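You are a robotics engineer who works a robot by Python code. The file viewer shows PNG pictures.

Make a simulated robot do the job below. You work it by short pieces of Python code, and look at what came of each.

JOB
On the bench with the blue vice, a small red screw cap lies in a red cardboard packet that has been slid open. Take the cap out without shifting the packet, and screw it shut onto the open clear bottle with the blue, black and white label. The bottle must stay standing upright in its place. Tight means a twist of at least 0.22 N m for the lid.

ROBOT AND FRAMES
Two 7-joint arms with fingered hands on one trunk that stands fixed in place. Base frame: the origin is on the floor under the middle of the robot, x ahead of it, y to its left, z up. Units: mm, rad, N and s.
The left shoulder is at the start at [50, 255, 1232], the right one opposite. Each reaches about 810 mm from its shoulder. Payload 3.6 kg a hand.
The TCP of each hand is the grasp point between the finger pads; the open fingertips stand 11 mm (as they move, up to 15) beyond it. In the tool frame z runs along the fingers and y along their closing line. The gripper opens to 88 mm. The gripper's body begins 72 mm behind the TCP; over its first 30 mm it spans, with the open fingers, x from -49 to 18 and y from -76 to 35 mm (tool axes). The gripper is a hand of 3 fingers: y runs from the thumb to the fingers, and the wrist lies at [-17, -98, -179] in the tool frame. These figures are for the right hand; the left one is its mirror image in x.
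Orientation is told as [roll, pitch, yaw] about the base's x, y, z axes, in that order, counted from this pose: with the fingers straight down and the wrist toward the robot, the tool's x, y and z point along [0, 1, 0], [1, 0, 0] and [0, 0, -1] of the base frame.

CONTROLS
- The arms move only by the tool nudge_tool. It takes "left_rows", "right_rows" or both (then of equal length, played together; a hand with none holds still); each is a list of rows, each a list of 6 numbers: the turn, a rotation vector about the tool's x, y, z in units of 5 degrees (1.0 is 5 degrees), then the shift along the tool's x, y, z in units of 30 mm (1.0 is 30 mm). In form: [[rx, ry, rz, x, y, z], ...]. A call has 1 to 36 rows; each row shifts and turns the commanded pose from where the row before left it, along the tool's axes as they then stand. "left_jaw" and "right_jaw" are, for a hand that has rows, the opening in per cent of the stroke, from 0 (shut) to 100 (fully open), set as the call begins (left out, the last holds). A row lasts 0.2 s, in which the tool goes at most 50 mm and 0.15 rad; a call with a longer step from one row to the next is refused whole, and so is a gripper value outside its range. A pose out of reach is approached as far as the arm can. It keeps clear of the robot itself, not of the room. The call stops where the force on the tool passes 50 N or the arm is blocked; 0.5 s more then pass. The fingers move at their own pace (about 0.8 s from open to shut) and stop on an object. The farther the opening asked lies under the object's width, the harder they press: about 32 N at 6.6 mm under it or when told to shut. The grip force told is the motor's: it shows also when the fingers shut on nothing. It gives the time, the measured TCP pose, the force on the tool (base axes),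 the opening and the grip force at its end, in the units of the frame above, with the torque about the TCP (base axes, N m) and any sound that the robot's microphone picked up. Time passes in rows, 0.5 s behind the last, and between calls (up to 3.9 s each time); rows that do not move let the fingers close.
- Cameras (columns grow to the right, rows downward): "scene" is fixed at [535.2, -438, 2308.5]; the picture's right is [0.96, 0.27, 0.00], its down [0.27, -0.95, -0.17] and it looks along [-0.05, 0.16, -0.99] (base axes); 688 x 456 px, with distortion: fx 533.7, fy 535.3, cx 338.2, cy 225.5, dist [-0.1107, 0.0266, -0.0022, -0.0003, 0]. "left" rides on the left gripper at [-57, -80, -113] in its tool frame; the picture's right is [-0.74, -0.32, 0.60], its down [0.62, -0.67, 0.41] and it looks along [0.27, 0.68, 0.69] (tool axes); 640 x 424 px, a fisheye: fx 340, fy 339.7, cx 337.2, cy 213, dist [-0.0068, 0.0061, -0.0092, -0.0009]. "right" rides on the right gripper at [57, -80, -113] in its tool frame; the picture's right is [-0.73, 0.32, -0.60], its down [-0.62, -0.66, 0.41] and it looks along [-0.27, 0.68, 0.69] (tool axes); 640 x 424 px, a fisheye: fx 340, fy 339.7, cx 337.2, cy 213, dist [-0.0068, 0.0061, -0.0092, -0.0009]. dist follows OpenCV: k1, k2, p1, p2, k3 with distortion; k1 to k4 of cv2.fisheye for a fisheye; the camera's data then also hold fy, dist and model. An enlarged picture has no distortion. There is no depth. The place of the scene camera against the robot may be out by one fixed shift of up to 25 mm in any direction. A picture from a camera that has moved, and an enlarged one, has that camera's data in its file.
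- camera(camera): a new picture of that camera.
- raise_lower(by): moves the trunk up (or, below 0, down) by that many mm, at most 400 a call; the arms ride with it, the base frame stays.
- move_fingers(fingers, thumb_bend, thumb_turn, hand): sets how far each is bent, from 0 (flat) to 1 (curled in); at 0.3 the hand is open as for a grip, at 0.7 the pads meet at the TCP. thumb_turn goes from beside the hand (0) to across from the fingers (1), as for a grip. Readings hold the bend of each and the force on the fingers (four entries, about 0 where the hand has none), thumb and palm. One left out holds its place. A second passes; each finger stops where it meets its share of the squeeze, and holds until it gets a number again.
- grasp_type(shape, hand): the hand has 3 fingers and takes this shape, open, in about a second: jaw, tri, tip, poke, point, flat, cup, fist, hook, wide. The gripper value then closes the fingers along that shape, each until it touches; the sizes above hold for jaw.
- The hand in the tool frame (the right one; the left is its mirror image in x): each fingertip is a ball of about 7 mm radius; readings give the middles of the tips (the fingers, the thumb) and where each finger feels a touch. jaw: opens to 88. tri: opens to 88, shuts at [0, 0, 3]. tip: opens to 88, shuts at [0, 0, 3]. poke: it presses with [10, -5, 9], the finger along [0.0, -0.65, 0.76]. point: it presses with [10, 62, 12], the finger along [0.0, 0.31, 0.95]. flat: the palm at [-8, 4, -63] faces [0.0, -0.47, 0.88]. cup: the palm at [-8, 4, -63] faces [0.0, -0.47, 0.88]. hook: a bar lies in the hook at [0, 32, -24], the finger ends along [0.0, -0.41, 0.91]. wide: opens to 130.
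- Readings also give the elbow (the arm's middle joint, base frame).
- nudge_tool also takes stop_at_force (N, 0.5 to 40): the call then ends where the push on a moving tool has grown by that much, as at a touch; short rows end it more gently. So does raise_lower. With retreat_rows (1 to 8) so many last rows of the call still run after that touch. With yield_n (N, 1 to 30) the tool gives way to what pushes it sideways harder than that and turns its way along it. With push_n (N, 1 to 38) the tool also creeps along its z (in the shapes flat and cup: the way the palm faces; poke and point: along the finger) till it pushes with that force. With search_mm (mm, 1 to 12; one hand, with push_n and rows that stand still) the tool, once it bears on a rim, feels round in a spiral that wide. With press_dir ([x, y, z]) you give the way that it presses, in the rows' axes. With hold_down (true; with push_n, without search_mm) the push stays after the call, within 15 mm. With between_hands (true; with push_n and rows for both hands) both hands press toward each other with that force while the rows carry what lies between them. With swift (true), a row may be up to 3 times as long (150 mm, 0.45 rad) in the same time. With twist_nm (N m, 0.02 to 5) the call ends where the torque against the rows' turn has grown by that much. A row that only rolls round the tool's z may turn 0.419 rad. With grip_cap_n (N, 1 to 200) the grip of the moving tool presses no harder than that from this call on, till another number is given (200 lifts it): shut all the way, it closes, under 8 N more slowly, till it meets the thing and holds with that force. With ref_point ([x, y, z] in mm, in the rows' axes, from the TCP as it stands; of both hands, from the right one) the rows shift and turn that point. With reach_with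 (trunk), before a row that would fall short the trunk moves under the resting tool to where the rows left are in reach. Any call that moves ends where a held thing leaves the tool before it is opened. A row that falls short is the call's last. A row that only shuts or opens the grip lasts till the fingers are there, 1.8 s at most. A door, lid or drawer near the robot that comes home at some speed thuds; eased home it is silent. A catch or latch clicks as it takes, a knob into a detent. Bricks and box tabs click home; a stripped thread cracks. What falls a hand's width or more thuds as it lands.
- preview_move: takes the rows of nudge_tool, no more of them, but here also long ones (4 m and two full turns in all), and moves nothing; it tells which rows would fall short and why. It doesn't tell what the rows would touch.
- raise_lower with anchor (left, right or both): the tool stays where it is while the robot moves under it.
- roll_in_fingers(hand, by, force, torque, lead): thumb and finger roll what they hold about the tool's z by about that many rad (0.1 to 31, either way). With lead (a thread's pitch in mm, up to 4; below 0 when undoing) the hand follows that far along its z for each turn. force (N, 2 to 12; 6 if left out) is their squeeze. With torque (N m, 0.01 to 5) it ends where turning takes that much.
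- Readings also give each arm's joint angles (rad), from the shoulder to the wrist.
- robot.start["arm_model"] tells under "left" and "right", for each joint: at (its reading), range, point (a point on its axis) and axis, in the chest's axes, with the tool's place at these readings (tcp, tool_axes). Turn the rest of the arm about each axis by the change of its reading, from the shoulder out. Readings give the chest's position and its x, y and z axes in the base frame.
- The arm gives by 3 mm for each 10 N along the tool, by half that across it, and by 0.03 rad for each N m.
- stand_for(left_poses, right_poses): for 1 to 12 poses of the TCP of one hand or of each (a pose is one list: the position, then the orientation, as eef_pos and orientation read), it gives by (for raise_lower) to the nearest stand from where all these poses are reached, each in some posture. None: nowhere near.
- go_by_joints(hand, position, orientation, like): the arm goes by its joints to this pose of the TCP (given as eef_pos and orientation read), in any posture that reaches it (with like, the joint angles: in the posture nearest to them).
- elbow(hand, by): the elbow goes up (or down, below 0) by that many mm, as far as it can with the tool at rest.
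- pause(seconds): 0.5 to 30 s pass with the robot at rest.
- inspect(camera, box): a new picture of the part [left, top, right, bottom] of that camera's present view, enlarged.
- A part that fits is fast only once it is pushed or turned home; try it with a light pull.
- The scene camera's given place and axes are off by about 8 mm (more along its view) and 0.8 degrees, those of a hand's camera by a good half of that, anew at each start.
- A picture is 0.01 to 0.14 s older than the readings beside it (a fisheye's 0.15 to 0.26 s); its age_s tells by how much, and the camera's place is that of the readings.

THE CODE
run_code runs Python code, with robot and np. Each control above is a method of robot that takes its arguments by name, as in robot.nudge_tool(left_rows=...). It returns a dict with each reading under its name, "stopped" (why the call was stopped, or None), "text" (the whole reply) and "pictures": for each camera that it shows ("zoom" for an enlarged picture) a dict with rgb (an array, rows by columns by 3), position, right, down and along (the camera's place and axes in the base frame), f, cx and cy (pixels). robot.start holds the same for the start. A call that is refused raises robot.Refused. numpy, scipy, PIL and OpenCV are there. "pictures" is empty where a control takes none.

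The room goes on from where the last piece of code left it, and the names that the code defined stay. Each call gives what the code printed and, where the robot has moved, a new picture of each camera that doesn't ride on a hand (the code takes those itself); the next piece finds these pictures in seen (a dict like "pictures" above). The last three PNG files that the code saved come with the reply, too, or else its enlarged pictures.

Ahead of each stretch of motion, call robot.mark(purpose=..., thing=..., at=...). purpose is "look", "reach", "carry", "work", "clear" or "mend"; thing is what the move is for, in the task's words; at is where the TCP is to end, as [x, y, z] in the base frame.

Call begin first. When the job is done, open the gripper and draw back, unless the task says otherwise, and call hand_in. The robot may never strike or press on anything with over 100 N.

Request:
begin()

```text
The code runs in /workdir/runs/start0.
t: 0.0
left_eef_pos: [412.6, -37.9, 1335.3]
left_orientation: [0.001, 0.002, 0.001]
left_ft_force: [0.3, -0.6, -0.9]
left_torque: [0.02, -0.03, 0.01]
left_finger_gap: 87.6
left_grip_force: 0.1
left_shape: jaw
left_bend: [0.3, 0.3, 0.97]
left_finger forces: [0.0, 0.1, 0.0, 0.1, 0.0, 0.0]
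left_fingertips: [[-10.0, 51.7, 3.5], [9.4, 51.5, 3.1], [0.1, -51.5, 0.2]]
left_joint angles: [2.098, 0.021, -1.107, 1.531, 1.333, -2.012, 1.408]
left_elbow: [322.3, 235.6, 1383.3]
right_eef_pos: [304.7, -464.0, 1292.2]
right_orientation: [0.001, 0.001, 0.002]
right_ft_force: [-0.2, 0.0, 0.0]
right_torque: [-0.03, 0.02, -0.01]
right_finger_gap: 87.9
right_grip_force: 0.1
right_shape: jaw
right_bend: [0.3, 0.3, 0.97]
right_finger forces: [0.0, 0.1, 0.0, 0.0, 0.0, 0.0]
right_fingertips: [[10.2, 50.4, 2.6], [-10.1, 50.4, 2.5], [-0.4, -51.5, 0.6]]
right_joint angles: [0.932, 2.192, -0.328, 2.04, 2.103, -1.253, 0.211]
right_elbow: [-66.4, -515.4, 1368.4]
trunk travel left (down, up): [-375.0, 382.0]
chest position: [33.0, -1.3, 1233.0]
chest axes: [[0.9969, 0.0005, -0.0793], [-0.0004, 1.0, 0.0014], [0.0793, -0.0014, 0.9969]]
at 0 s; pictures: scene
```

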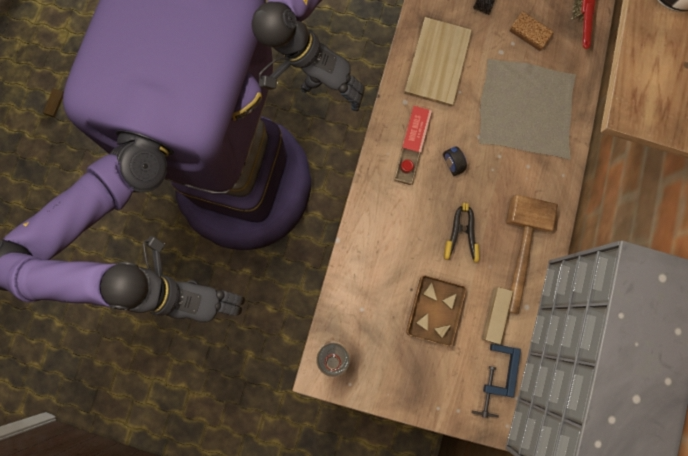

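```python
import json
print(robot.start.keys())
for k,v in robot.start.items():
    if k not in ('pictures','text'): print(k, v)
s=robot.start['pictures']['scene']
print({k:v for k,v in s.items() if k!='rgb'})
from PIL import Image
def save(p,name,scale=1):
    im=Image.fromarray(np.asarray(p['rgb']).astype(np.uint8))
    if scale!=1: im=im.resize((int(im.width*scale),int(im.height*scale)),Image.LANCZOS)
    im.save(name)
z1=robot.inspect(camera='scene',box=[375,100,465,190])
z2=robot.inspect(camera='scene',box=[295,320,375,400])
save(z1['pictures']['zoom'],'z1.png');save(z2['pictures']['zoom'],'z2.png')
print({k:v for k,v in z1['pictures']['zoom'].items() if k!='rgb'})
print({k:v for k,v in z2['pictures']['zoom'].items() if k!='rgb'})
```

```text
dict_keys(['stopped', 'text', 't', 'left_eef_pos', 'left_orientation', 'left_ft_force', 'left_torque', 'left_finger_gap', 'left_grip_force', 'left_shape', 'left_bend', 'left_finger forces', 'left_fingertips', 'left_joint angles', 'left_elbow', 'right_eef_pos', 'right_orientation', 'right_ft_force', 'right_torque', 'right_finger_gap', 'right_grip_force', 'right_shape', 'right_bend', 'right_finger forces', 'right_fingertips', 'right_joint angles', 'right_elbow', 'trunk travel left (down, up)', 'chest position', 'chest axes', 'pictures', 'arm_model'])
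stopped None
t 0.0
left_eef_pos [412.6, -37.9, 1335.3]
left_orientation [0.001, 0.002, 0.001]
left_ft_force [0.3, -0.6, -0.9]
left_torque [0.02, -0.03, 0.01]
left_finger_gap 87.6
left_grip_force 0.1
left_shape jaw
left_bend [0.3, 0.3, 0.97]
left_finger forces [0.0, 0.1, 0.0, 0.1, 0.0, 0.0]
left_fingertips [[-10.0, 51.7, 3.5], [9.4, 51.5, 3.1], [0.1, -51.5, 0.2]]
left_joint angles [2.098, 0.021, -1.107, 1.531, 1.333, -2.012, 1.408]
left_elbow [322.3, 235.6, 1383.3]
right_eef_pos [304.7, -464.0, 1292.2]
right_orientation [0.001, 0.001, 0.002]
right_ft_force [-0.2, 0.0, 0.0]
right_torque [-0.03, 0.02, -0.01]
right_finger_gap 87.9
right_grip_force 0.1
right_shape jaw
right_bend [0.3, 0.3, 0.97]
right_finger forces [0.0, 0.1, 0.0, 0.0, 0.0, 0.0]
right_fingertips [[10.2, 50.4, 2.6], [-10.1, 50.4, 2.5], [-0.4, -51.5, 0.6]]
right_joint angles [0.932, 2.192, -0.328, 2.04, 2.103, -1.253, 0.211]
right_elbow [-66.4, -515.4, 1368.4]
trunk travel left (down, up) [-375.0, 382.0]
chest position [33.0, -1.3, 1233.0]
chest axes [[0.9969, 0.0005, -0.0793], [-0.0004, 1.0, 0.0014], [0.0793, -0.0014, 0.9969]]
arm_model {'left': {'at': [2.09789, 0.02112, -1.10602, 1.5303, 1.33273, -2.01271, 1.40918], 'range': [[-1.15192, 2.96706], [-0.40143, 2.56563], [-2.56563, 2.56563], [0.03491, 2.51327], [-2.86234, 2.86234], [-2.00713, 2.00713], [-3.00197, 3.00197]], 'point': [[17.4, 188.3, 0.4], [17.4, 256.3, 0.3], [98.2, 258.4, 47.6], [280.5, 237.0, 169.4], [289.8, 156.6, 222.1], [255.5, -18.0, 303.9], [292.0, -18.1, 262.8]], 'axis': [[-0.0001, -1.0, 0.0014], [-0.5048, 0.0013, 0.8632], [-0.863, -0.0217, -0.5047], [0.4593, -0.4493, -0.7663], [0.1751, 0.8915, -0.4178], [-0.7379, -0.1621, -0.6551], [-0.664, 0.0011, 0.7477]], 'slides': [False, False, False, False, False, False, False], 'tcp': [367.4, -35.0,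 133.5], 'tool_axes': [[-0.0002, 1.0, -0.0016], [0.9968, 0.0003, 0.0803], [0.0803, -0.0016, -0.9968]]}, 'right': {'at': [0.93113, 2.19231, -0.32812, 2.03994, 2.10225, -1.2528, 0.21118], 'range': [[-1.15192, 2.96706], [-0.40143, 2.56563], [-2.56563, 2.56563], [0.03491, 2.51327], [-2.86234, 2.86234], [-2.00713, 2.00713], [-3.00197, 3.00197]], 'point': [[17.3, -184.9, 0.9], [17.3, -252.9, 1.0], [-26.5, -328.9, 33.6], [-106.1, -511.8, 127.2], [-25.0, -516.9, 179.4], [151.7, -477.6, 254.3], [188.2, -477.6, 213.2]], 'axis': [[-0.0001, -1.0, 0.0014], [-0.5952, -0.0011, -0.8036], [-0.468, -0.8125, 0.3477], [-0.4266, 0.5522, 0.7163], [0.9019, 0.2006, 0.3825], [0.158, -0.9774, 0.1401], [0.6639, 0.0001, -0.7479]], 'slides': [False, False, False, False, False, False, False], 'tcp': [263.5, -460.9, 83.8], 'tool_axes': [[-0.0013, 1.0, -0.001], [0.9968, 0.0014, 0.0801], [0.0801, -0.0009, -0.9968]]}}
{'position': array([ 535.2, -438. , 2308.5]), 'right': array([0.9629, 0.27  , 0.    ]), 'down': array([ 0.266 , -0.9488, -0.1704]), 'along': array([-0.046 ,  0.1641, -0.9854]), 'f': 533.7, 'cx': 338.2, 'cy': 225.5, 'fy': 535.3, 'dist': array([-0.1107,  0.0266, -0.0022, -0.0003,  0.    ]), 'model': 'radial', 'age_s': 0.088}
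{'position': array([ 535.2, -438. , 2308.5]), 'right': array([0.9629, 0.27  , 0.    ]), 'down': array([ 0.266 , -0.9488, -0.1704]), 'along': array([-0.046 ,  0.1641, -0.9854]), 'f': 2652.4, 'cx': -66.4, 'cy': 628.2, 'age_s': 0.088}
{'position': array([ 535.2, -438. , 2308.5]), 'right': array([0.9629, 0.27  , 0.    ]), 'down': array([ 0.266 , -0.9488, -0.1704]), 'along': array([-0.046 ,  0.1641, -0.9854]), 'f': 2946.1, 'cx': 361.7, 'cy': -522.4, 'age_s': 0.088}
at 0 s; pictures: z1.png, z2.png
```

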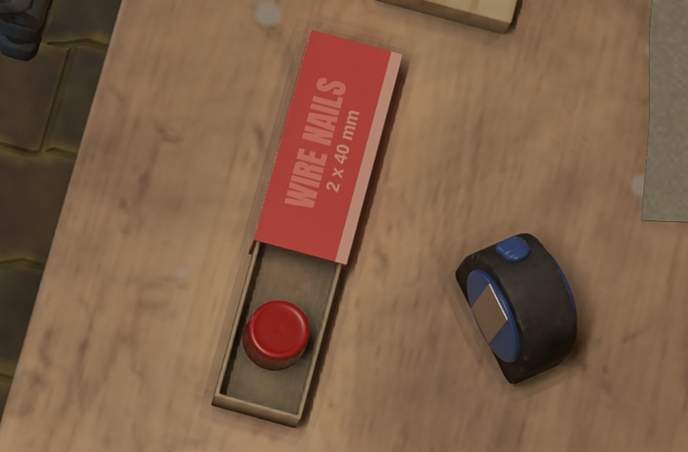

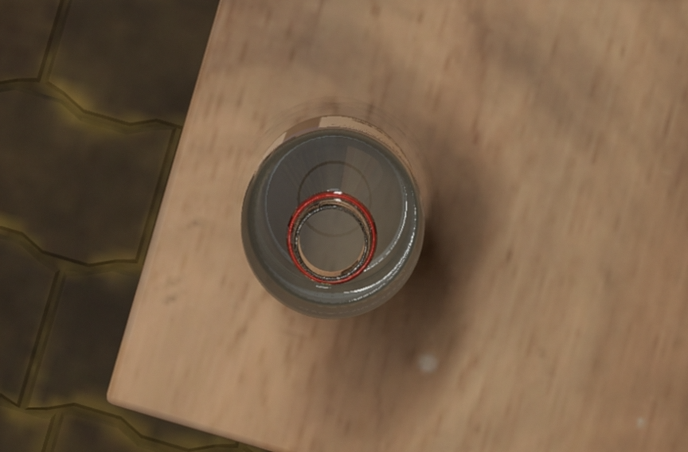

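```python
L0=robot.camera(camera='left')['pictures']['left']
R0=robot.camera(camera='right')['pictures']['right']
save(L0,'L0.png',1.5);save(R0,'R0.png',1.5)
for p in (L0,R0): print({k:v for k,v in p.items() if k!='rgb'})
```

```text
{'position': array([ 331.9,  -96.9, 1448.5]), 'right': array([-0.3182, -0.7344, -0.5995]), 'down': array([-0.6667,  0.623 , -0.4092]), 'along': array([ 0.6739,  0.2695, -0.6879]), 'f': 340.0, 'cx': 337.2, 'cy': 213.0, 'fy': 339.7, 'dist': array([-0.0068,  0.0061, -0.0092, -0.0009]), 'model': 'fisheye', 'age_s': 0.217}
{'position': array([ 226.6, -408.4, 1406.8]), 'right': array([ 0.3217, -0.7359,  0.5959]), 'down': array([-0.6649, -0.6236, -0.4111]), 'along': array([ 0.6741, -0.2639, -0.6899]), 'f': 340.0, 'cx': 337.2, 'cy': 213.0, 'fy': 339.7, 'dist': array([-0.0068,  0.0061, -0.0092, -0.0009]), 'model': 'fisheye', 'age_s': 0.189}
at 0 s; pictures: L0.png, R0.png
```

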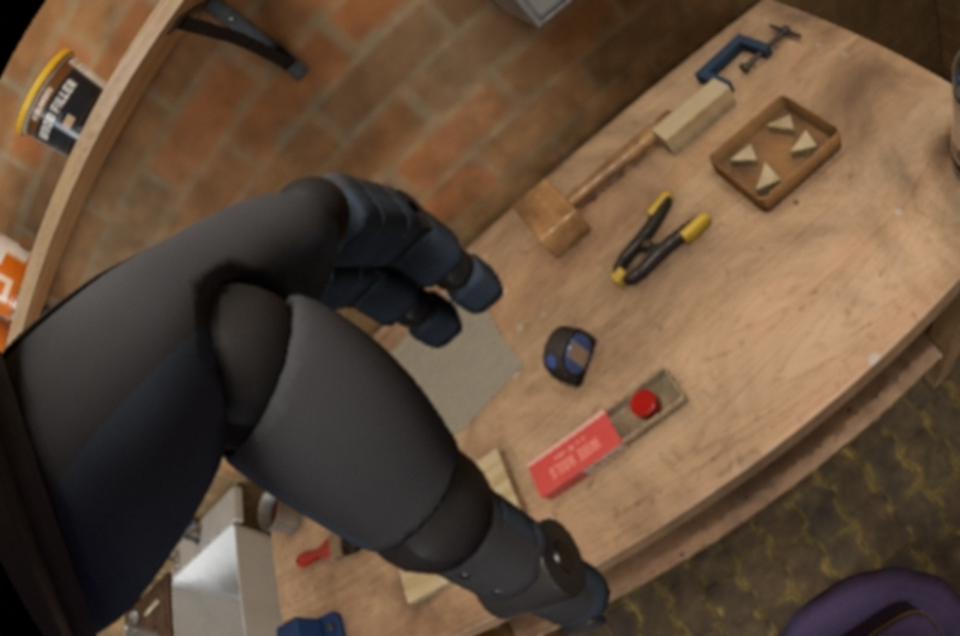

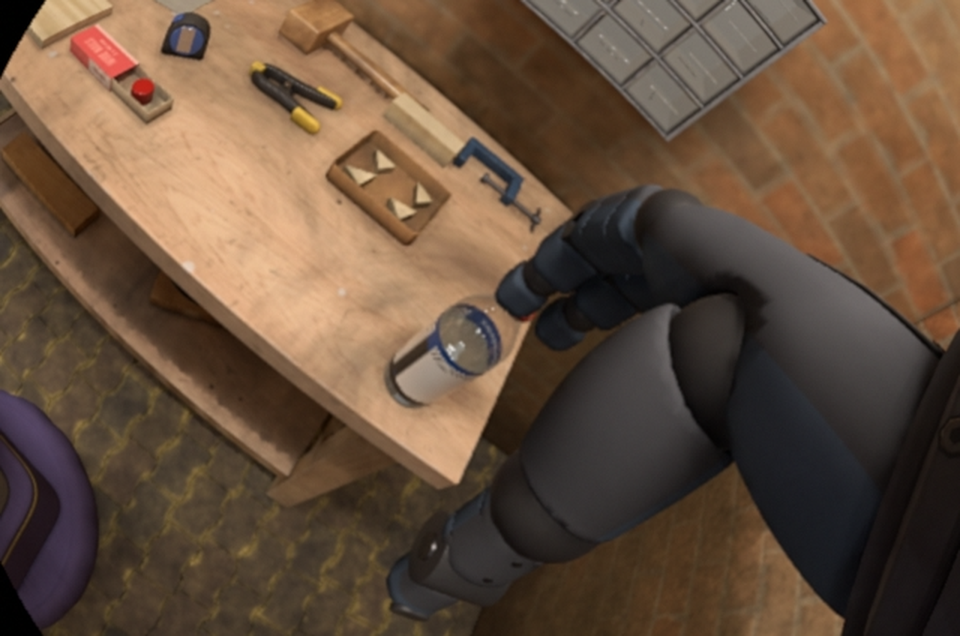

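```python
import cv2
def ray(p,u,v):
    f=p['f'];fy=p.get('fy',f)
    m=p.get('model')
    K=np.array([[f,0,p['cx']],[0,fy,p['cy']],[0,0,1.]])
    pt=np.array([[[u,v]]],float)
    if m=='fisheye':
        x,y=(u-p['cx'])/f,(v-p['cy'])/fy
        rd=np.hypot(x,y);th=rd;k=p['dist']
        for i in range(20):
            th=rd/(1+k[0]*th**2+k[1]*th**4+k[2]*th**6+k[3]*th**8)
        d=np.array([np.sin(th)*x/rd,np.sin(th)*y/rd,np.cos(th)])
    elif m=='radial':
        x,y=cv2.undistortPoints(pt,K,np.array(p['dist']))[0,0]
        d=np.array([x,y,1.])
    else:
        d=np.array([(u-p['cx'])/f,(v-p['cy'])/fy,1.])
    w=d[0]*np.array(p['right'])+d[1]*np.array(p['down'])+d[2]*np.array(p['along'])
    return np.array(p['position'],float),w/np.linalg.norm(w)
def proj(p,X):
    X=np.atleast_2d(np.array(X,float))-np.array(p['position'])
    c=np.stack([X@np.array(p['right']),X@np.array(p['down']),X@np.array(p['along'])],1)
    f=p['f'];fy=p.get('fy',f);m=p.get('model')
    if m=='fisheye':
        r=np.hypot(c[:,0],c[:,1]);th=np.arctan2(r,c[:,2]);k=p['dist']
        rd=th*(1+k[0]*th**2+k[1]*th**4+k[2]*th**6+k[3]*th**8)
        x,y=rd*c[:,0]/r,rd*c[:,1]/r
    else:
        x,y=c[:,0]/c[:,2],c[:,1]/c[:,2]
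        if m=='radial':
            k1,k2,p1,p2,k3=p['dist'];r2=x*x+y*y
            s=1+k1*r2+k2*r2**2+k3*r2**3
            x,y=x*s+2*p1*x*y+p2*(r2+2*x*x),y*s+p1*(r2+2*y*y)+2*p2*x*y
    return np.stack([x*f+p['cx'],y*fy+p['cy']],1)
def tri(rs):
    A=np.zeros((3,3));b=np.zeros(3)
    for o,d in rs:
        M=np.eye(3)-np.outer(d,d);A+=M;b+=M@o
    X=np.linalg.solve(A,b)
    return X,[float(np.linalg.norm((np.eye(3)-np.outer(d,d))@(X-o))) for o,d in rs]
def onz(r,z):
    o,d=r;return o+d*(z-o[2])/d[2]
np.set_printoptions(precision=3,suppress=True)
Z1=z1['pictures']['zoom'];Z2=z2['pictures']['zoom']
zL=robot.inspect(camera='left',box=[340,225,480,345])['pictures']['zoom']
zR=robot.inspect(camera='right',box=[30,0,150,95])['pictures']['zoom']
zB=robot.inspect(camera='right',box=[240,170,380,290])['pictures']['zoom']
save(zL,'zL.png');save(zR,'zR.png');save(zB,'zB.png')
print(zL['rgb'].shape)
```

```text
(640, 640, 3)
at 0 s; pictures: zL.png, zR.png, zB.png
```

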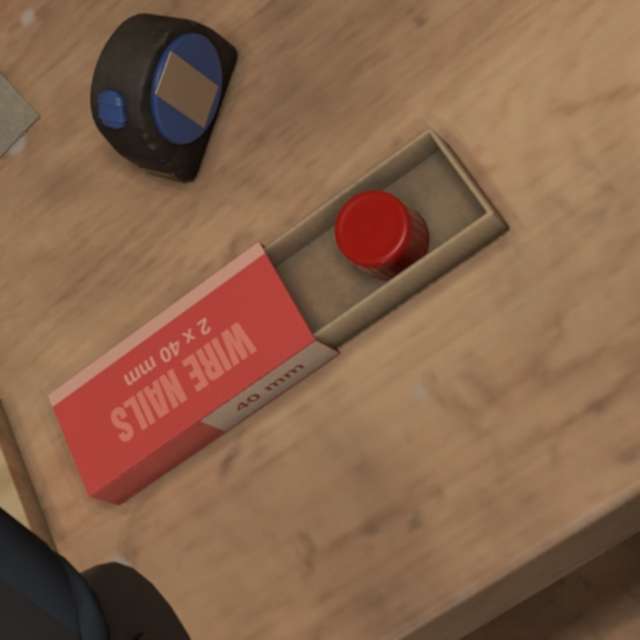

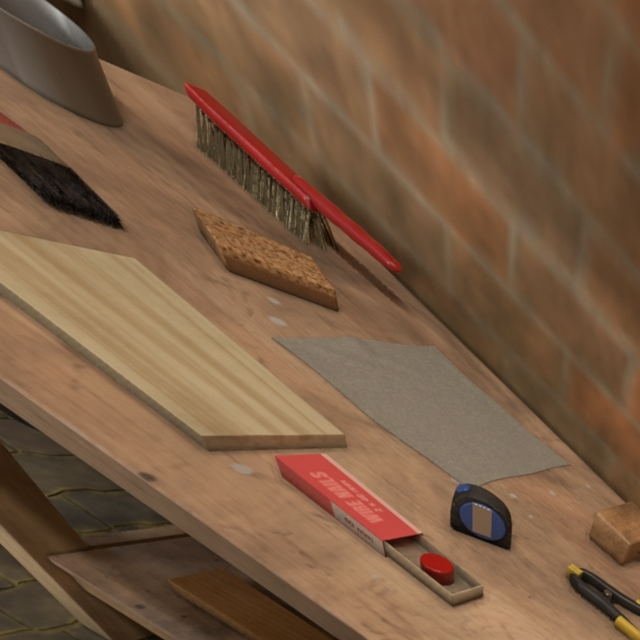

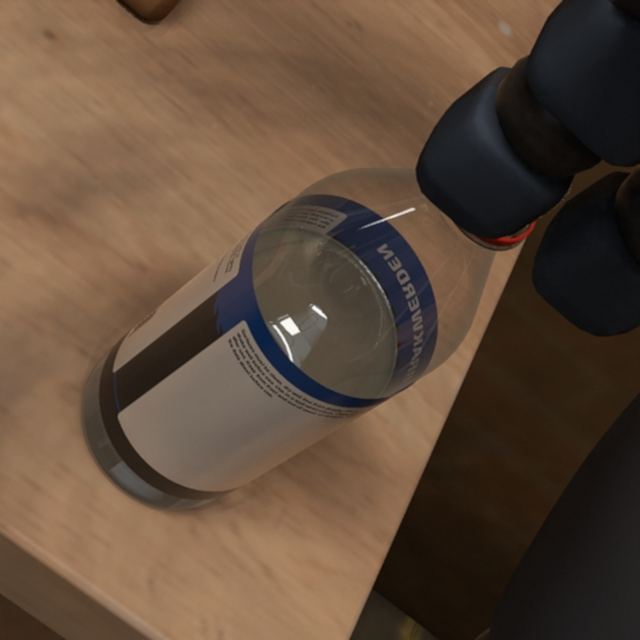

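```python
F={'cap':[(277,329),(372,228),(436,563)],
'A':[(213,402),(495,214),(452,597)],
'B':[(299,421),(430,131),(483,587)],
'S1':[(312,31),(91,494),(276,457)],
'S2':[(402,54),(49,396),(324,454)],
'S3':[(255,239),(316,339),(383,541)],
'S4':[(347,264),(260,243),(422,535)]}
for k,(a,b,c) in F.items():
    rs=[ray(Z1,*a),ray(zL,*b),ray(zR,*c)]
    print(k,tri(rs),tri(rs[1:]),tri(rs[:2])[0])
# bench corner
S0=robot.start['pictures']['scene']
print('corner',tri([ray(Z2,108,400),ray(R0,459/1.5,482/1.5)]))
print('spot',tri([ray(Z2,428,363),ray(R0,530/1.5,320/1.5)]))
for z in (850,900,950,1000,1050,1100,1150,1200):
    print(z,onz(ray(Z2,332,238),z),onz(ray(Z2,333,222),z),proj(zB,onz(ray(Z2,332,238),z)))
```

```text
cap (array([607.231,   2.585, 909.329]), [3.008855453361517, 0.20360662554224085, 3.0265491460271683]) (array([610.158,   2.884, 905.516]), [1.1395361914117914, 1.1395361914116933]) [605.132   2.708 913.909]
A (array([583.802, -42.878, 903.572]), [1.3473496580801496, 0.9994752263625748, 2.06460592070441]) (array([586.43 , -41.848, 899.977]), [1.0517671698978313, 1.0517671698977775]) [582.673 -42.415 905.344]
B (array([632.007, -40.954, 901.57 ]), [2.1226933755897353, 0.7329822935427407, 2.6954305175377558]) (array([635.696, -40.051, 896.933]), [1.0404530057247063, 1.0404530057246955]) [630.269 -40.449 904.904]
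S1 (array([584.741, 175.712, 904.239]), [4.323387992271124, 0.9071372270629939, 4.937459438555592]) (array([588.697, 177.603, 899.201]), [2.5731090679358157, 2.573109067935994]) [581.942 175.532 908.353]
S2 (array([635.968, 176.975, 903.783]), [3.557765628278569, 0.22615470717330174, 3.7639986726790826]) (array([640.363, 179.442, 898.514]), [1.5637828630079358, 1.5637828630080157]) [633.438 176.39  908.212]
S3 (array([583.392,  49.151, 906.206]), [3.8773810078722586, 1.0325125584581887, 4.163507531244262]) (array([586.183,  49.218, 902.514]), [2.1399341474388205, 2.1399341474389497]) [580.953  49.44  910.302]
S4 (array([635.896,  50.636, 902.134]), [3.659411205074294, 0.5395648309122608, 3.1960496874480433]) (array([639.694,  51.392, 897.454]), [0.6985193661984627, 0.698519366198331]) [633.24   50.067 908.601]
corner (array([ 474.691, -648.486,  885.494]), [4.000831567469836, 4.000831567469816])
spot (array([ 603.988, -575.589, 1043.405]), [2.8618795511321777, 2.861879551132424])
850 [ 553.546 -556.324  850.   ] [ 551.978 -548.993  850.   ] [[173.788 481.08 ]]
900 [ 552.917 -552.268  900.   ] [ 551.403 -545.188  900.   ] [[223.064 439.576]]
950 [ 552.289 -548.211  950.   ] [ 550.827 -541.383  950.   ] [[278.545 392.846]]
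1000 [ 551.66  -544.155 1000.   ] [ 550.252 -537.578 1000.   ] [[341.483 339.836]]
1050 [ 551.031 -540.099 1050.   ] [ 549.677 -533.773 1050.   ] [[413.488 279.189]]
1100 [ 550.402 -536.042 1100.   ] [ 549.102 -529.968 1100.   ] [[496.672 209.126]]
1150 [ 549.773 -531.986 1150.   ] [ 548.527 -526.163 1150.   ] [[593.858 127.27 ]]
1200 [ 549.144 -527.93  1200.   ] [ 547.952 -522.358 1200.   ] [[708.905  30.37 ]]
at 0 s; pictures: none, as the robot has not moved
```

```python
from scipy.spatial.transform import Rotation as Rot
R00=np.array([[0,1,0],[1,0,0],[0,0,-1.]]).T
def o2R(o): return Rot.from_euler('xyz',o).as_matrix()@R00
def R2o(R): return Rot.from_matrix(R@R00.T).as_euler('xyz')
def show(r,keys=None):
    print(r['text'])
# left hand at the bottle
for yaw in (-0.6,-1.0,-1.4):
  for pitch in (-0.5,-1.0,-1.4):
    for z in (980,1040):
        try:
            r=robot.stand_for(left_poses=[[550,-538,z,0,pitch,yaw]])
            print(yaw,pitch,z,r['text'][:150].replace('\n',' | '))
        except robot.Refused as e: print('ref',e)
r=robot.stand_for(right_poses=[[607,3,903,0,0,1.57],[607,3,1000,0,0,1.57],[550,-535,1115,0,0,1.57],[550,-535,1115,0,0,0],[550,-535,1115,0,0,-1.0]])
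print(r)
```

```text
-0.6 -0.5 980 by: None
-0.6 -0.5 1040 by: None
-0.6 -1.0 980 by: None
-0.6 -1.0 1040 by: None
-0.6 -1.4 980 by: None
-0.6 -1.4 1040 by: None
-1.0 -0.5 980 by: None
-1.0 -0.5 1040 by: None
-1.0 -1.0 980 by: None
-1.0 -1.0 1040 by: None
-1.0 -1.4 980 by: None
-1.0 -1.4 1040 by: None
-1.4 -0.5 980 by: None
-1.4 -0.5 1040 by: None
-1.4 -1.0 980 by: None
-1.4 -1.0 1040 by: None
-1.4 -1.4 980 by: None
-1.4 -1.4 1040 by: None
{'stopped': None, 'text': 'by: None', 'by': None, 'pictures': {}}
at 0 s; pictures: scene
```

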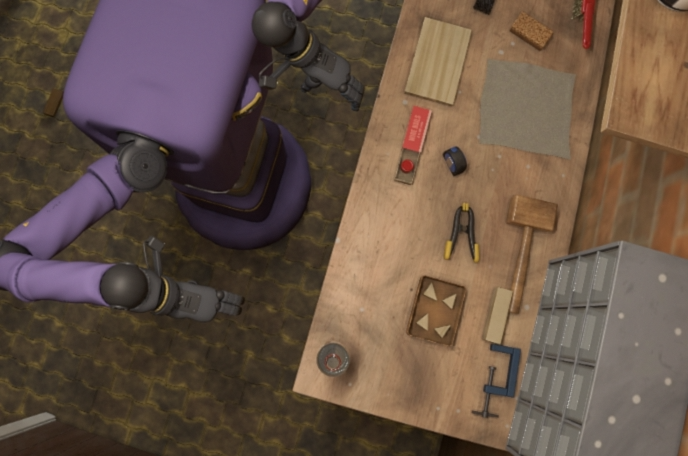

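```python
for P in ([607,3,903],[607,3,980],[550,-535,1110]):
    out=[]
    for yaw in (-2.5,-2,-1.57,-1,-0.5,0,0.5,1,1.57,2,2.5,3):
        r=robot.stand_for(right_poses=[P+[0,0,yaw]])
        out.append((yaw,r['by']))
    print(P,out)
for P in ([607,3,903],):
    out=[]
    for yaw in (-2.5,-2,-1.57,-1,-0.5,0,0.5,1,1.57,2,2.5,3):
        r=robot.stand_for(left_poses=[P+[0,0,yaw]])
        out.append((yaw,r['by']))
    print('left',P,out)
```

```text
[607, 3, 903] [(-2.5, None), (-2, None), (-1.57, None), (-1, -100.0), (-0.5, -100.0), (0, -100.0), (0.5, -100.0), (1, -300.0), (1.57, -300.0), (2, -300.0), (2.5, None), (3, None)]
[607, 3, 980] [(-2.5, None), (-2, None), (-1.57, None), (-1, -100.0), (-0.5, -100.0), (0, 0.0), (0.5, -100.0), (1, -200.0), (1.57, -300.0), (2, None), (2.5, None), (3, None)]
[550, -535, 1110] [(-2.5, None), (-2, -100.0), (-1.57, 0.0), (-1, 0.0), (-0.5, 0.0), (0, 0.0), (0.5, 0.0), (1, None), (1.57, None), (2, None), (2.5, None), (3, None)]
left [607, 3, 903] [(-2.5, None), (-2, -300.0), (-1.57, -300.0), (-1, -200.0), (-0.5, -200.0), (0, -200.0), (0.5, -300.0), (1, -300.0), (1.57, None), (2, None), (2.5, None), (3, None)]
at 0 s; pictures: scene
```

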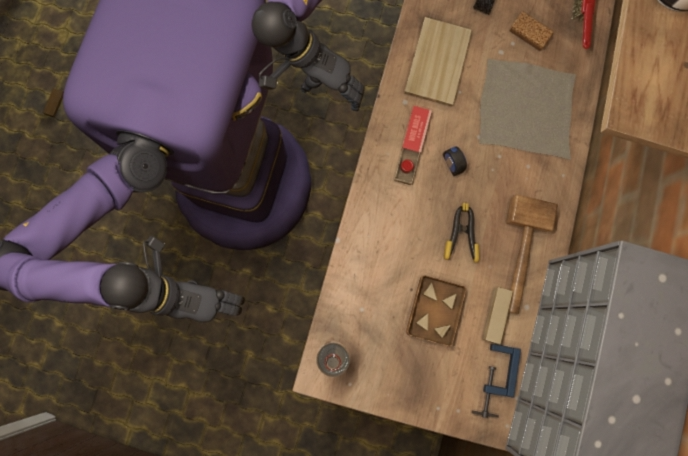

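```python
from scipy.spatial.transform import Slerp
from scipy.optimize import least_squares
state=dict(robot.start)
def upd(r):
    for k,v in r.items():
        if k not in('pictures','text'): state[k]=v
    return r
def pose(hand='right'):
    return np.array(state[hand+'_eef_pos'],float),o2R(state[hand+'_orientation'])
def rows_from(p0,R0_,poses):
    rows=[];p,R=np.array(p0,float),R0_
    for q,Q in poses:
        rv=Rot.from_matrix(R.T@Q).as_rotvec();d=R.T@(np.array(q)-p)
        rows.append([float(x) for x in list(np.degrees(rv)/5)+list(d/30)])
        p,R=np.array(q,float),Q
    return rows
def line(p0,R0_,p1,R1,n,ease=True):
    sl=Slerp([0,1],Rot.from_matrix([R0_,R1]));out=[]
    for i in range(1,n+1):
        t=i/n
        if ease: t=0.5*t+0.5*(0.5-0.5*np.cos(np.pi*t))
        out.append((np.array(p0)+(np.array(p1)-np.array(p0))*t,sl(t).as_matrix()))
    return out
AM=robot.start['arm_model']
def fk(hand,q,chest=None):
    m=AM[hand];T=np.eye(4);pts=[]
    for i in range(7):
        a=np.array(m['axis'][i]);a/=np.linalg.norm(a);pt=np.array(m['point'][i])
        pts.append((T@np.r_[pt,1])[:3])
        Rj=Rot.from_rotvec(a*(q[i]-m['at'][i])).as_matrix()
        Tj=np.eye(4);Tj[:3,:3]=Rj;Tj[:3,3]=pt-Rj@pt
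        T=T@Tj
    p=(T@np.r_[m['tcp'],1])[:3];R=T[:3,:3]@np.array(m['tool_axes']).T
    if chest is None: chest=(np.array(state['chest position']),np.array(state['chest axes']).T)
    c,C=chest
    return c+C@p,C@R,[c+C@x for x in pts]
p,R,pts=fk('right',state['right_joint angles']);print(p,R2o(R),pts)
p0,Rr0=pose()
for tgt,yaw in (([607,3,903],1.57),([607,3,980],1.57),([550,-535,1110],1.0),([550,-535,1110],0.7)):
    r=robot.preview_move(right_rows=rows_from(p0,Rr0,line(p0,Rr0,tgt,o2R([0,0,yaw]),20)))
    print(tgt,yaw,r['text'])
print('cabinet',onz(ray(S0,507,455),1400),ray(R0,667/1.5,138/1.5))
```

```text
[ 302.438 -461.976 1295.174] [ 0.001 -0.001  0.002] [array([  50.392, -186.193, 1232.266]), array([  50.427, -254.193, 1232.271]), array([   9.365, -330.277, 1268.086]), array([ -62.538, -513.383, 1367.354]), array([  22.411, -518.494, 1413.033]), array([ 204.418, -479.159, 1473.919]), array([ 237.571, -479.031, 1430.071])]
[607, 3, 903] 1.57 right hand would fall short: row 20 (row 20: the arm is stretched; short by 10.0 mm and 0.017 rad; the last pose is in reach with the trunk moved by -150.0 mm; with reach_with the robot looks for a place from which the rows are in reach)
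right fingertips at the last pose, as now bent (base frame): [[596.0, 55.0, 903.0], [616.0, 54.0, 903.0], [606.0, -48.0, 905.0]]
[607, 3, 980] 1.57 every row is in reach
right fingertips at the last pose, as now bent (base frame): [[596.0, 54.0, 979.0], [616.0, 54.0, 979.0], [606.0, -48.0, 981.0]]
[550, -535, 1110] 1.0 every row is in reach
right fingertips at the last pose, as now bent (base frame): [[567.0, -486.0, 1109.0], [584.0, -497.0, 1109.0], [521.0, -577.0, 1111.0]]
[550, -535, 1110] 0.7 every row is in reach
right fingertips at the last pose, as now bent (base frame): [[581.0, -494.0, 1109.0], [594.0, -509.0, 1109.0], [509.0, -567.0, 1111.0]]
cabinet [ 866.824 -582.711 1400.   ] (array([ 226.6, -408.4, 1406.8]), array([ 0.925, -0.245, -0.29 ]))
at 0 s; pictures: scene
```

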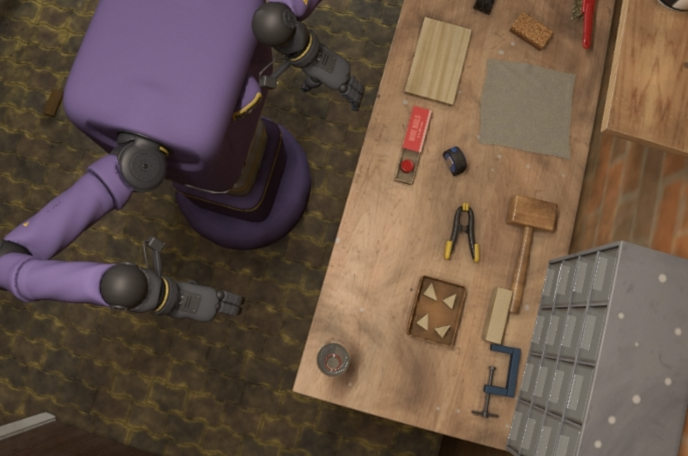

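```python
robot.mark(purpose='reach',thing='red screw cap',at=[607,3,903])
r=upd(robot.raise_lower(by=-150));print(r['text'])
R1=robot.camera(camera='right')['pictures']['right'];L1=robot.camera(camera='left')['pictures']['left']
save(R1,'R1.png',1.5);save(L1,'L1.png',1.5)
```

```text
t: 2.4
left_eef_pos: [410.7, -37.5, 1185.7]
left_orientation: [0.002, 0.0, 0.001]
left_ft_force: [0.6, -0.1, -0.5]
left_torque: [-0.01, -0.01, 0.02]
left_finger_gap: 87.6
left_grip_force: 0.1
left_shape: jaw
left_bend: [0.3, 0.3, 0.97]
left_finger forces: [0.0, 0.0, 0.0, 0.1, 0.0, 0.0]
left_fingertips: [[-10.0, 51.7, 3.5], [9.4, 51.5, 3.1], [0.1, -51.5, 0.2]]
left_joint angles: [2.299, 0.04, -1.131, 1.653, 1.48, -2.014, 1.564]
left_elbow: [357.9, 241.4, 1250.1]
right_eef_pos: [303.7, -463.4, 1144.0]
right_orientation: [0.005, 0.0, 0.003]
right_ft_force: [0.3, 0.1, 0.7]
right_torque: [0.0, -0.02, -0.01]
right_finger_gap: 87.9
right_grip_force: 0.1
right_shape: jaw
right_bend: [0.3, 0.3, 0.97]
right_finger forces: [0.1, 0.0, 0.0, 0.1, 0.1, 0.0]
right_fingertips: [[10.2, 50.4, 2.6], [-10.1, 50.4, 2.5], [-0.4, -51.5, 0.6]]
right_joint angles: [1.354, 2.136, -0.431, 2.108, 2.07, -1.447, 0.246]
right_elbow: [-40.7, -523.5, 1169.0]
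trunk travel left (down, up): [-225.0, 532.0]
chest position: [78.1, -2.3, 1084.2]
chest axes: [[0.9802, 0.0003, -0.1978], [0.0, 1.0, 0.0013], [0.1978, -0.0013, 0.9802]]
at 2 s; pictures: scene, R1.png, L1.png
```

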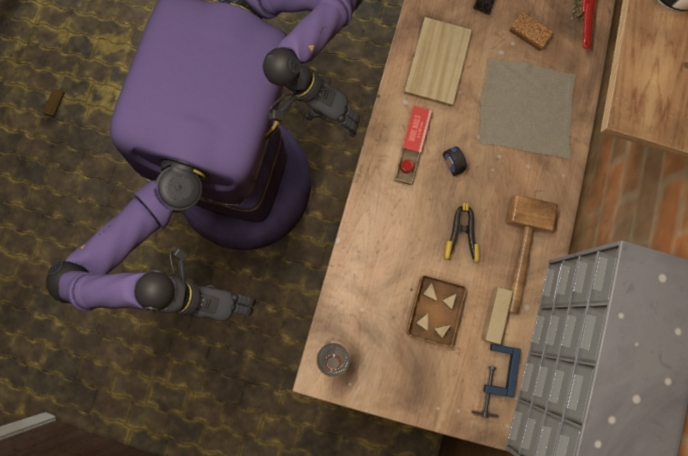

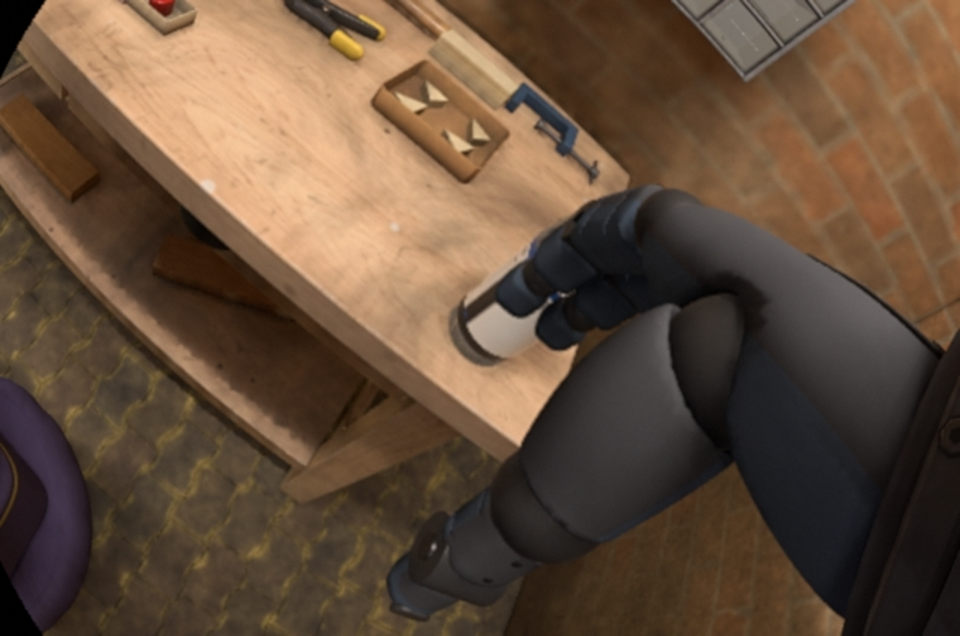

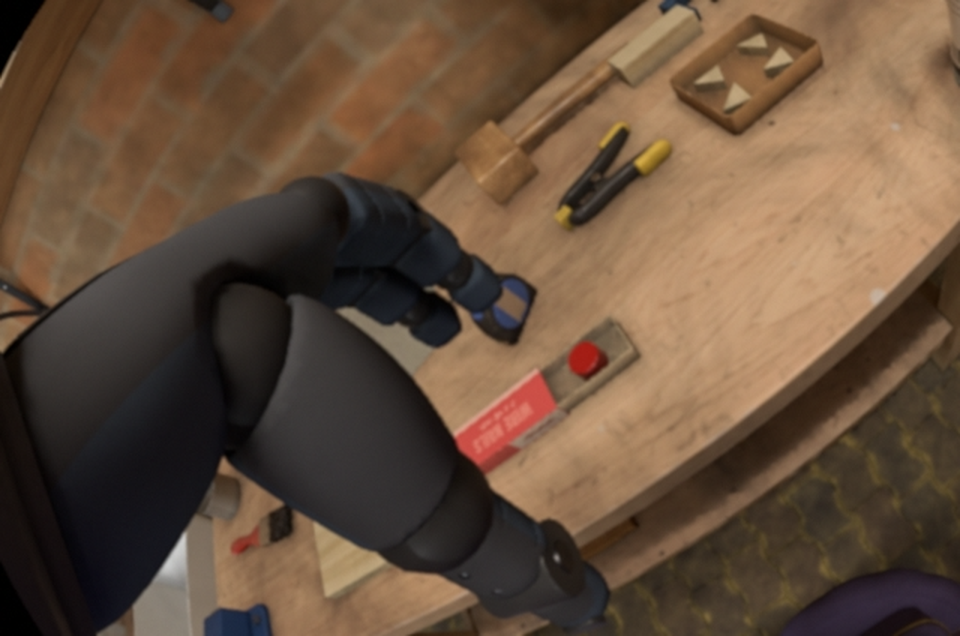

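```python
p0,Rr0=pose()
Rg=o2R([0,0,np.pi/2+0.0])
path=line(p0,Rr0,[608,3,955],Rg,20)
rows=rows_from(p0,Rr0,path)
pv=robot.preview_move(right_rows=rows+[[0,0,0,0,0,55/30]]);print(pv['text'])
if 'every row is in reach' in pv['text']:
    r=upd(robot.nudge_tool(right_rows=rows,right_jaw=54));print(r['text'])
    R2=robot.camera(camera='right')['pictures']['right'];L2=robot.camera(camera='left')['pictures']['left']
    save(R2,'R2.png',1.5);save(L2,'L2.png',1.5)
```

```text
every row is in reach
right fingertips at the last pose, as now bent (base frame): [[598.0, 53.0, 895.0], [618.0, 53.0, 895.0], [608.0, -49.0, 897.0]]
t: 7.6
left_eef_pos: [411.5, -38.0, 1185.8]
left_orientation: [0.002, 0.002, 0.002]
left_ft_force: [0.5, -0.2, 0.2]
left_torque: [0.02, 0.01, -0.02]
left_finger_gap: 87.6
left_grip_force: 0.0
left_shape: jaw
left_bend: [0.3, 0.3, 0.97]
left_finger forces: [0.1, 0.0, 0.0, 0.0, 0.1, 0.1]
left_fingertips: [[-10.0, 51.7, 3.5], [9.4, 51.5, 3.1], [0.1, -51.5, 0.2]]
left_joint angles: [2.311, 0.035, -1.124, 1.644, 1.487, -2.021, 1.566]
left_elbow: [356.2, 237.5, 1251.9]
right_eef_pos: [610.1, 2.4, 951.3]
right_orientation: [0.002, 0.003, 1.571]
right_ft_force: [0.5, 0.0, -0.7]
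right_torque: [-0.03, 0.0, 0.01]
right_finger_gap: 47.5
right_grip_force: 0.0
right_shape: jaw
right_bend: [0.48, 0.49, 1.0]
right_finger forces: [0.1, 0.0, 0.0, 0.0, 0.0, 0.0]
right_fingertips: [[9.9, 31.5, 4.7], [-9.8, 31.3, 4.1], [0.3, -32.3, 2.9]]
right_joint angles: [1.58, 0.098, -0.934, 1.018, 1.501, -1.503, -0.744]
right_elbow: [408.3, -259.0, 1037.2]
right joints allow a turn about the tool's z of: [2.967, -0.349]
trunk travel left (down, up): [-225.0, 532.0]
chest position: [80.4, 0.1, 1082.3]
chest axes: [[0.9792, 0.0, -0.203], [0.0, 1.0, 0.0002], [0.203, -0.0002, 0.9792]]
at 8 s; pictures: scene, R2.png, L2.png
```

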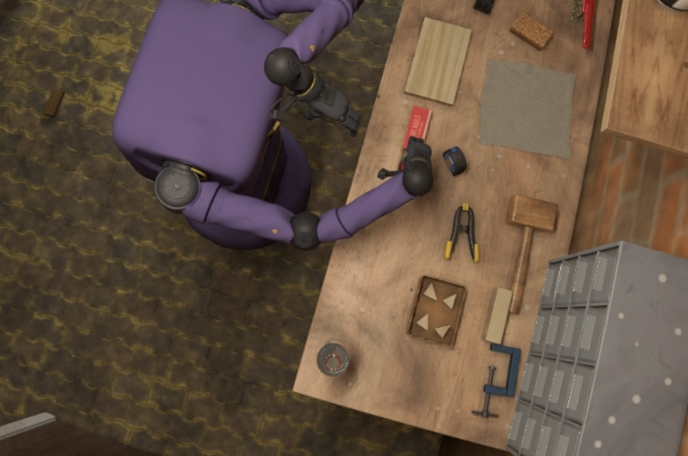

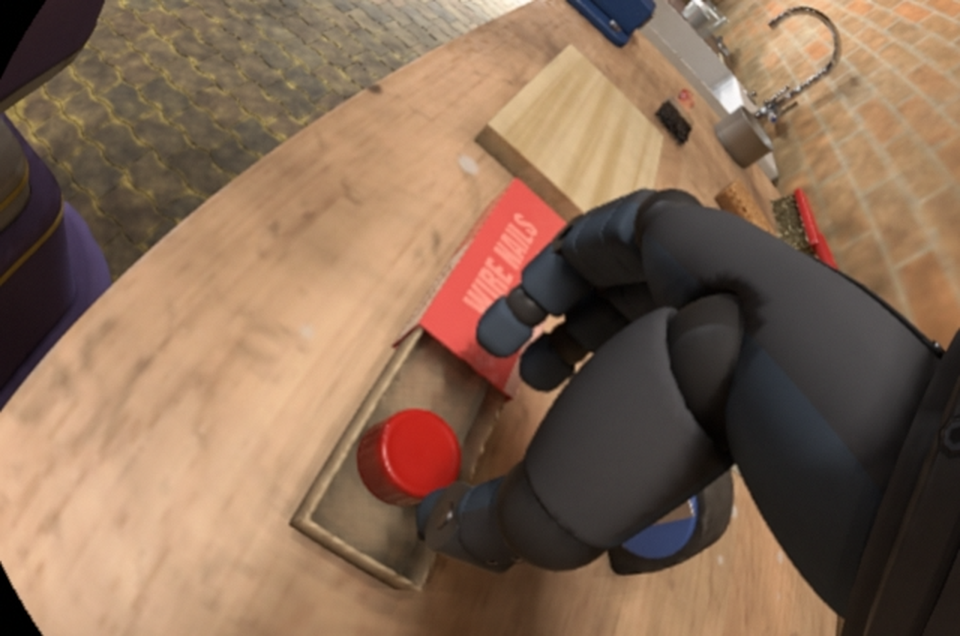

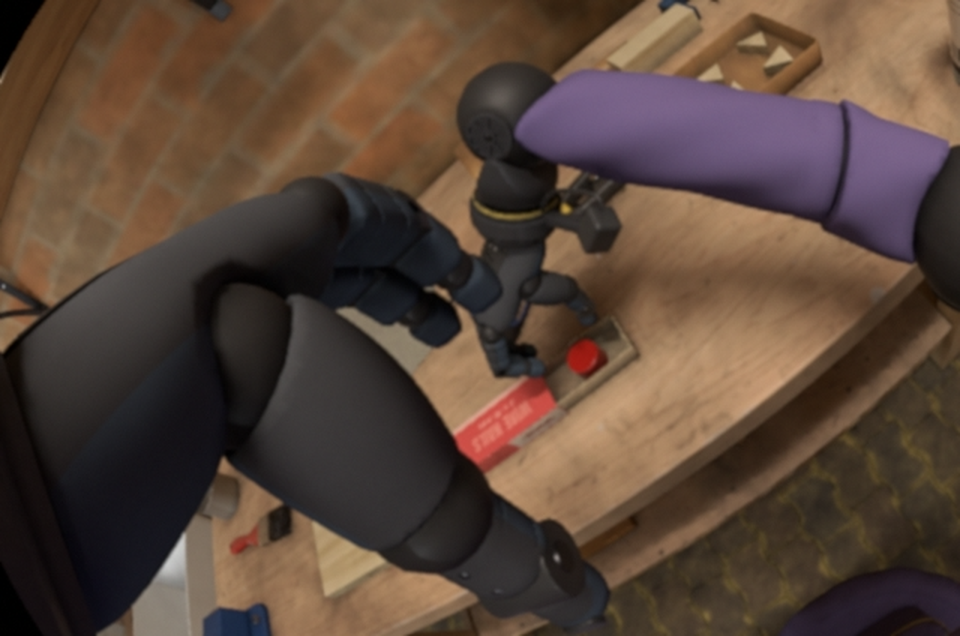

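```python
zR2=robot.inspect(camera='right',box=[180,190,380,400])['pictures']['zoom']
zL2=robot.inspect(camera='left',box=[315,165,440,290])['pictures']['zoom']
from PIL import ImageDraw
def tips(hand='right'):
    p,R=pose(hand);return np.array([p+R@np.array(t) for t in state[hand+'_fingertips']])
def overlay(p,name,pts=(),curves=(),scale=1.5):
    im=Image.fromarray(np.asarray(p['rgb']).astype(np.uint8));im=im.resize((int(im.width*scale),int(im.height*scale)),Image.LANCZOS)
    d=ImageDraw.Draw(im)
    for X in pts:
        u,v=(proj(p,X)[0]+0.5)*scale-0.5;d.line([u-5,v,u+5,v],fill=(0,255,0));d.line([u,v-5,u,v+5],fill=(0,255,0))
    for C in curves:
        uv=(proj(p,C)+0.5)*scale-0.5
        for u,v in uv: d.ellipse([u-0.8,v-0.8,u+0.8,v+0.8],fill=(255,255,0))
    im.save(name)
def circ(c,r,n=60,R=np.eye(3)):
    a=np.linspace(0,2*np.pi,n,endpoint=False);return np.array(c)+np.stack([r*np.cos(a),r*np.sin(a),0*a],1)@R.T
def ball(p,c,r=7):
    d=np.array(c)-p['position'];d/=np.linalg.norm(d);a=np.cross(d,[0,0,1.]);a/=np.linalg.norm(a);b=np.cross(d,a)
    return circ(c,r,30,np.stack([a,b,d],1))
for p,n in ((zR2,'zR2.png'),(zL2,'zL2.png')):
    overlay(p,n,pts=list(tips()),curves=[circ([608,3,908],16),circ([608,3,888],16)]+[ball(p,t) for t in tips()])
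    print({k:v for k,v in p.items() if k!='rgb'})
```

```text
{'position': array([ 553.6,  -76.8, 1064.6]), 'right': array([0.737, 0.321, 0.595]), 'down': array([ 0.622, -0.668, -0.41 ]), 'along': array([ 0.265,  0.671, -0.692]), 'f': 857.3, 'cx': 501.6, 'cy': 62.6, 'age_s': 0.18}
{'position': array([ 331.3,  -95.5, 1298. ]), 'right': array([-0.32 , -0.733, -0.6  ]), 'down': array([-0.667,  0.624, -0.407]), 'along': array([ 0.673,  0.27 , -0.689]), 'f': 1661.8, 'cx': 110.8, 'cy': 244.1, 'age_s': 0.208}
at 8 s; pictures: zR2.png, zL2.png
```

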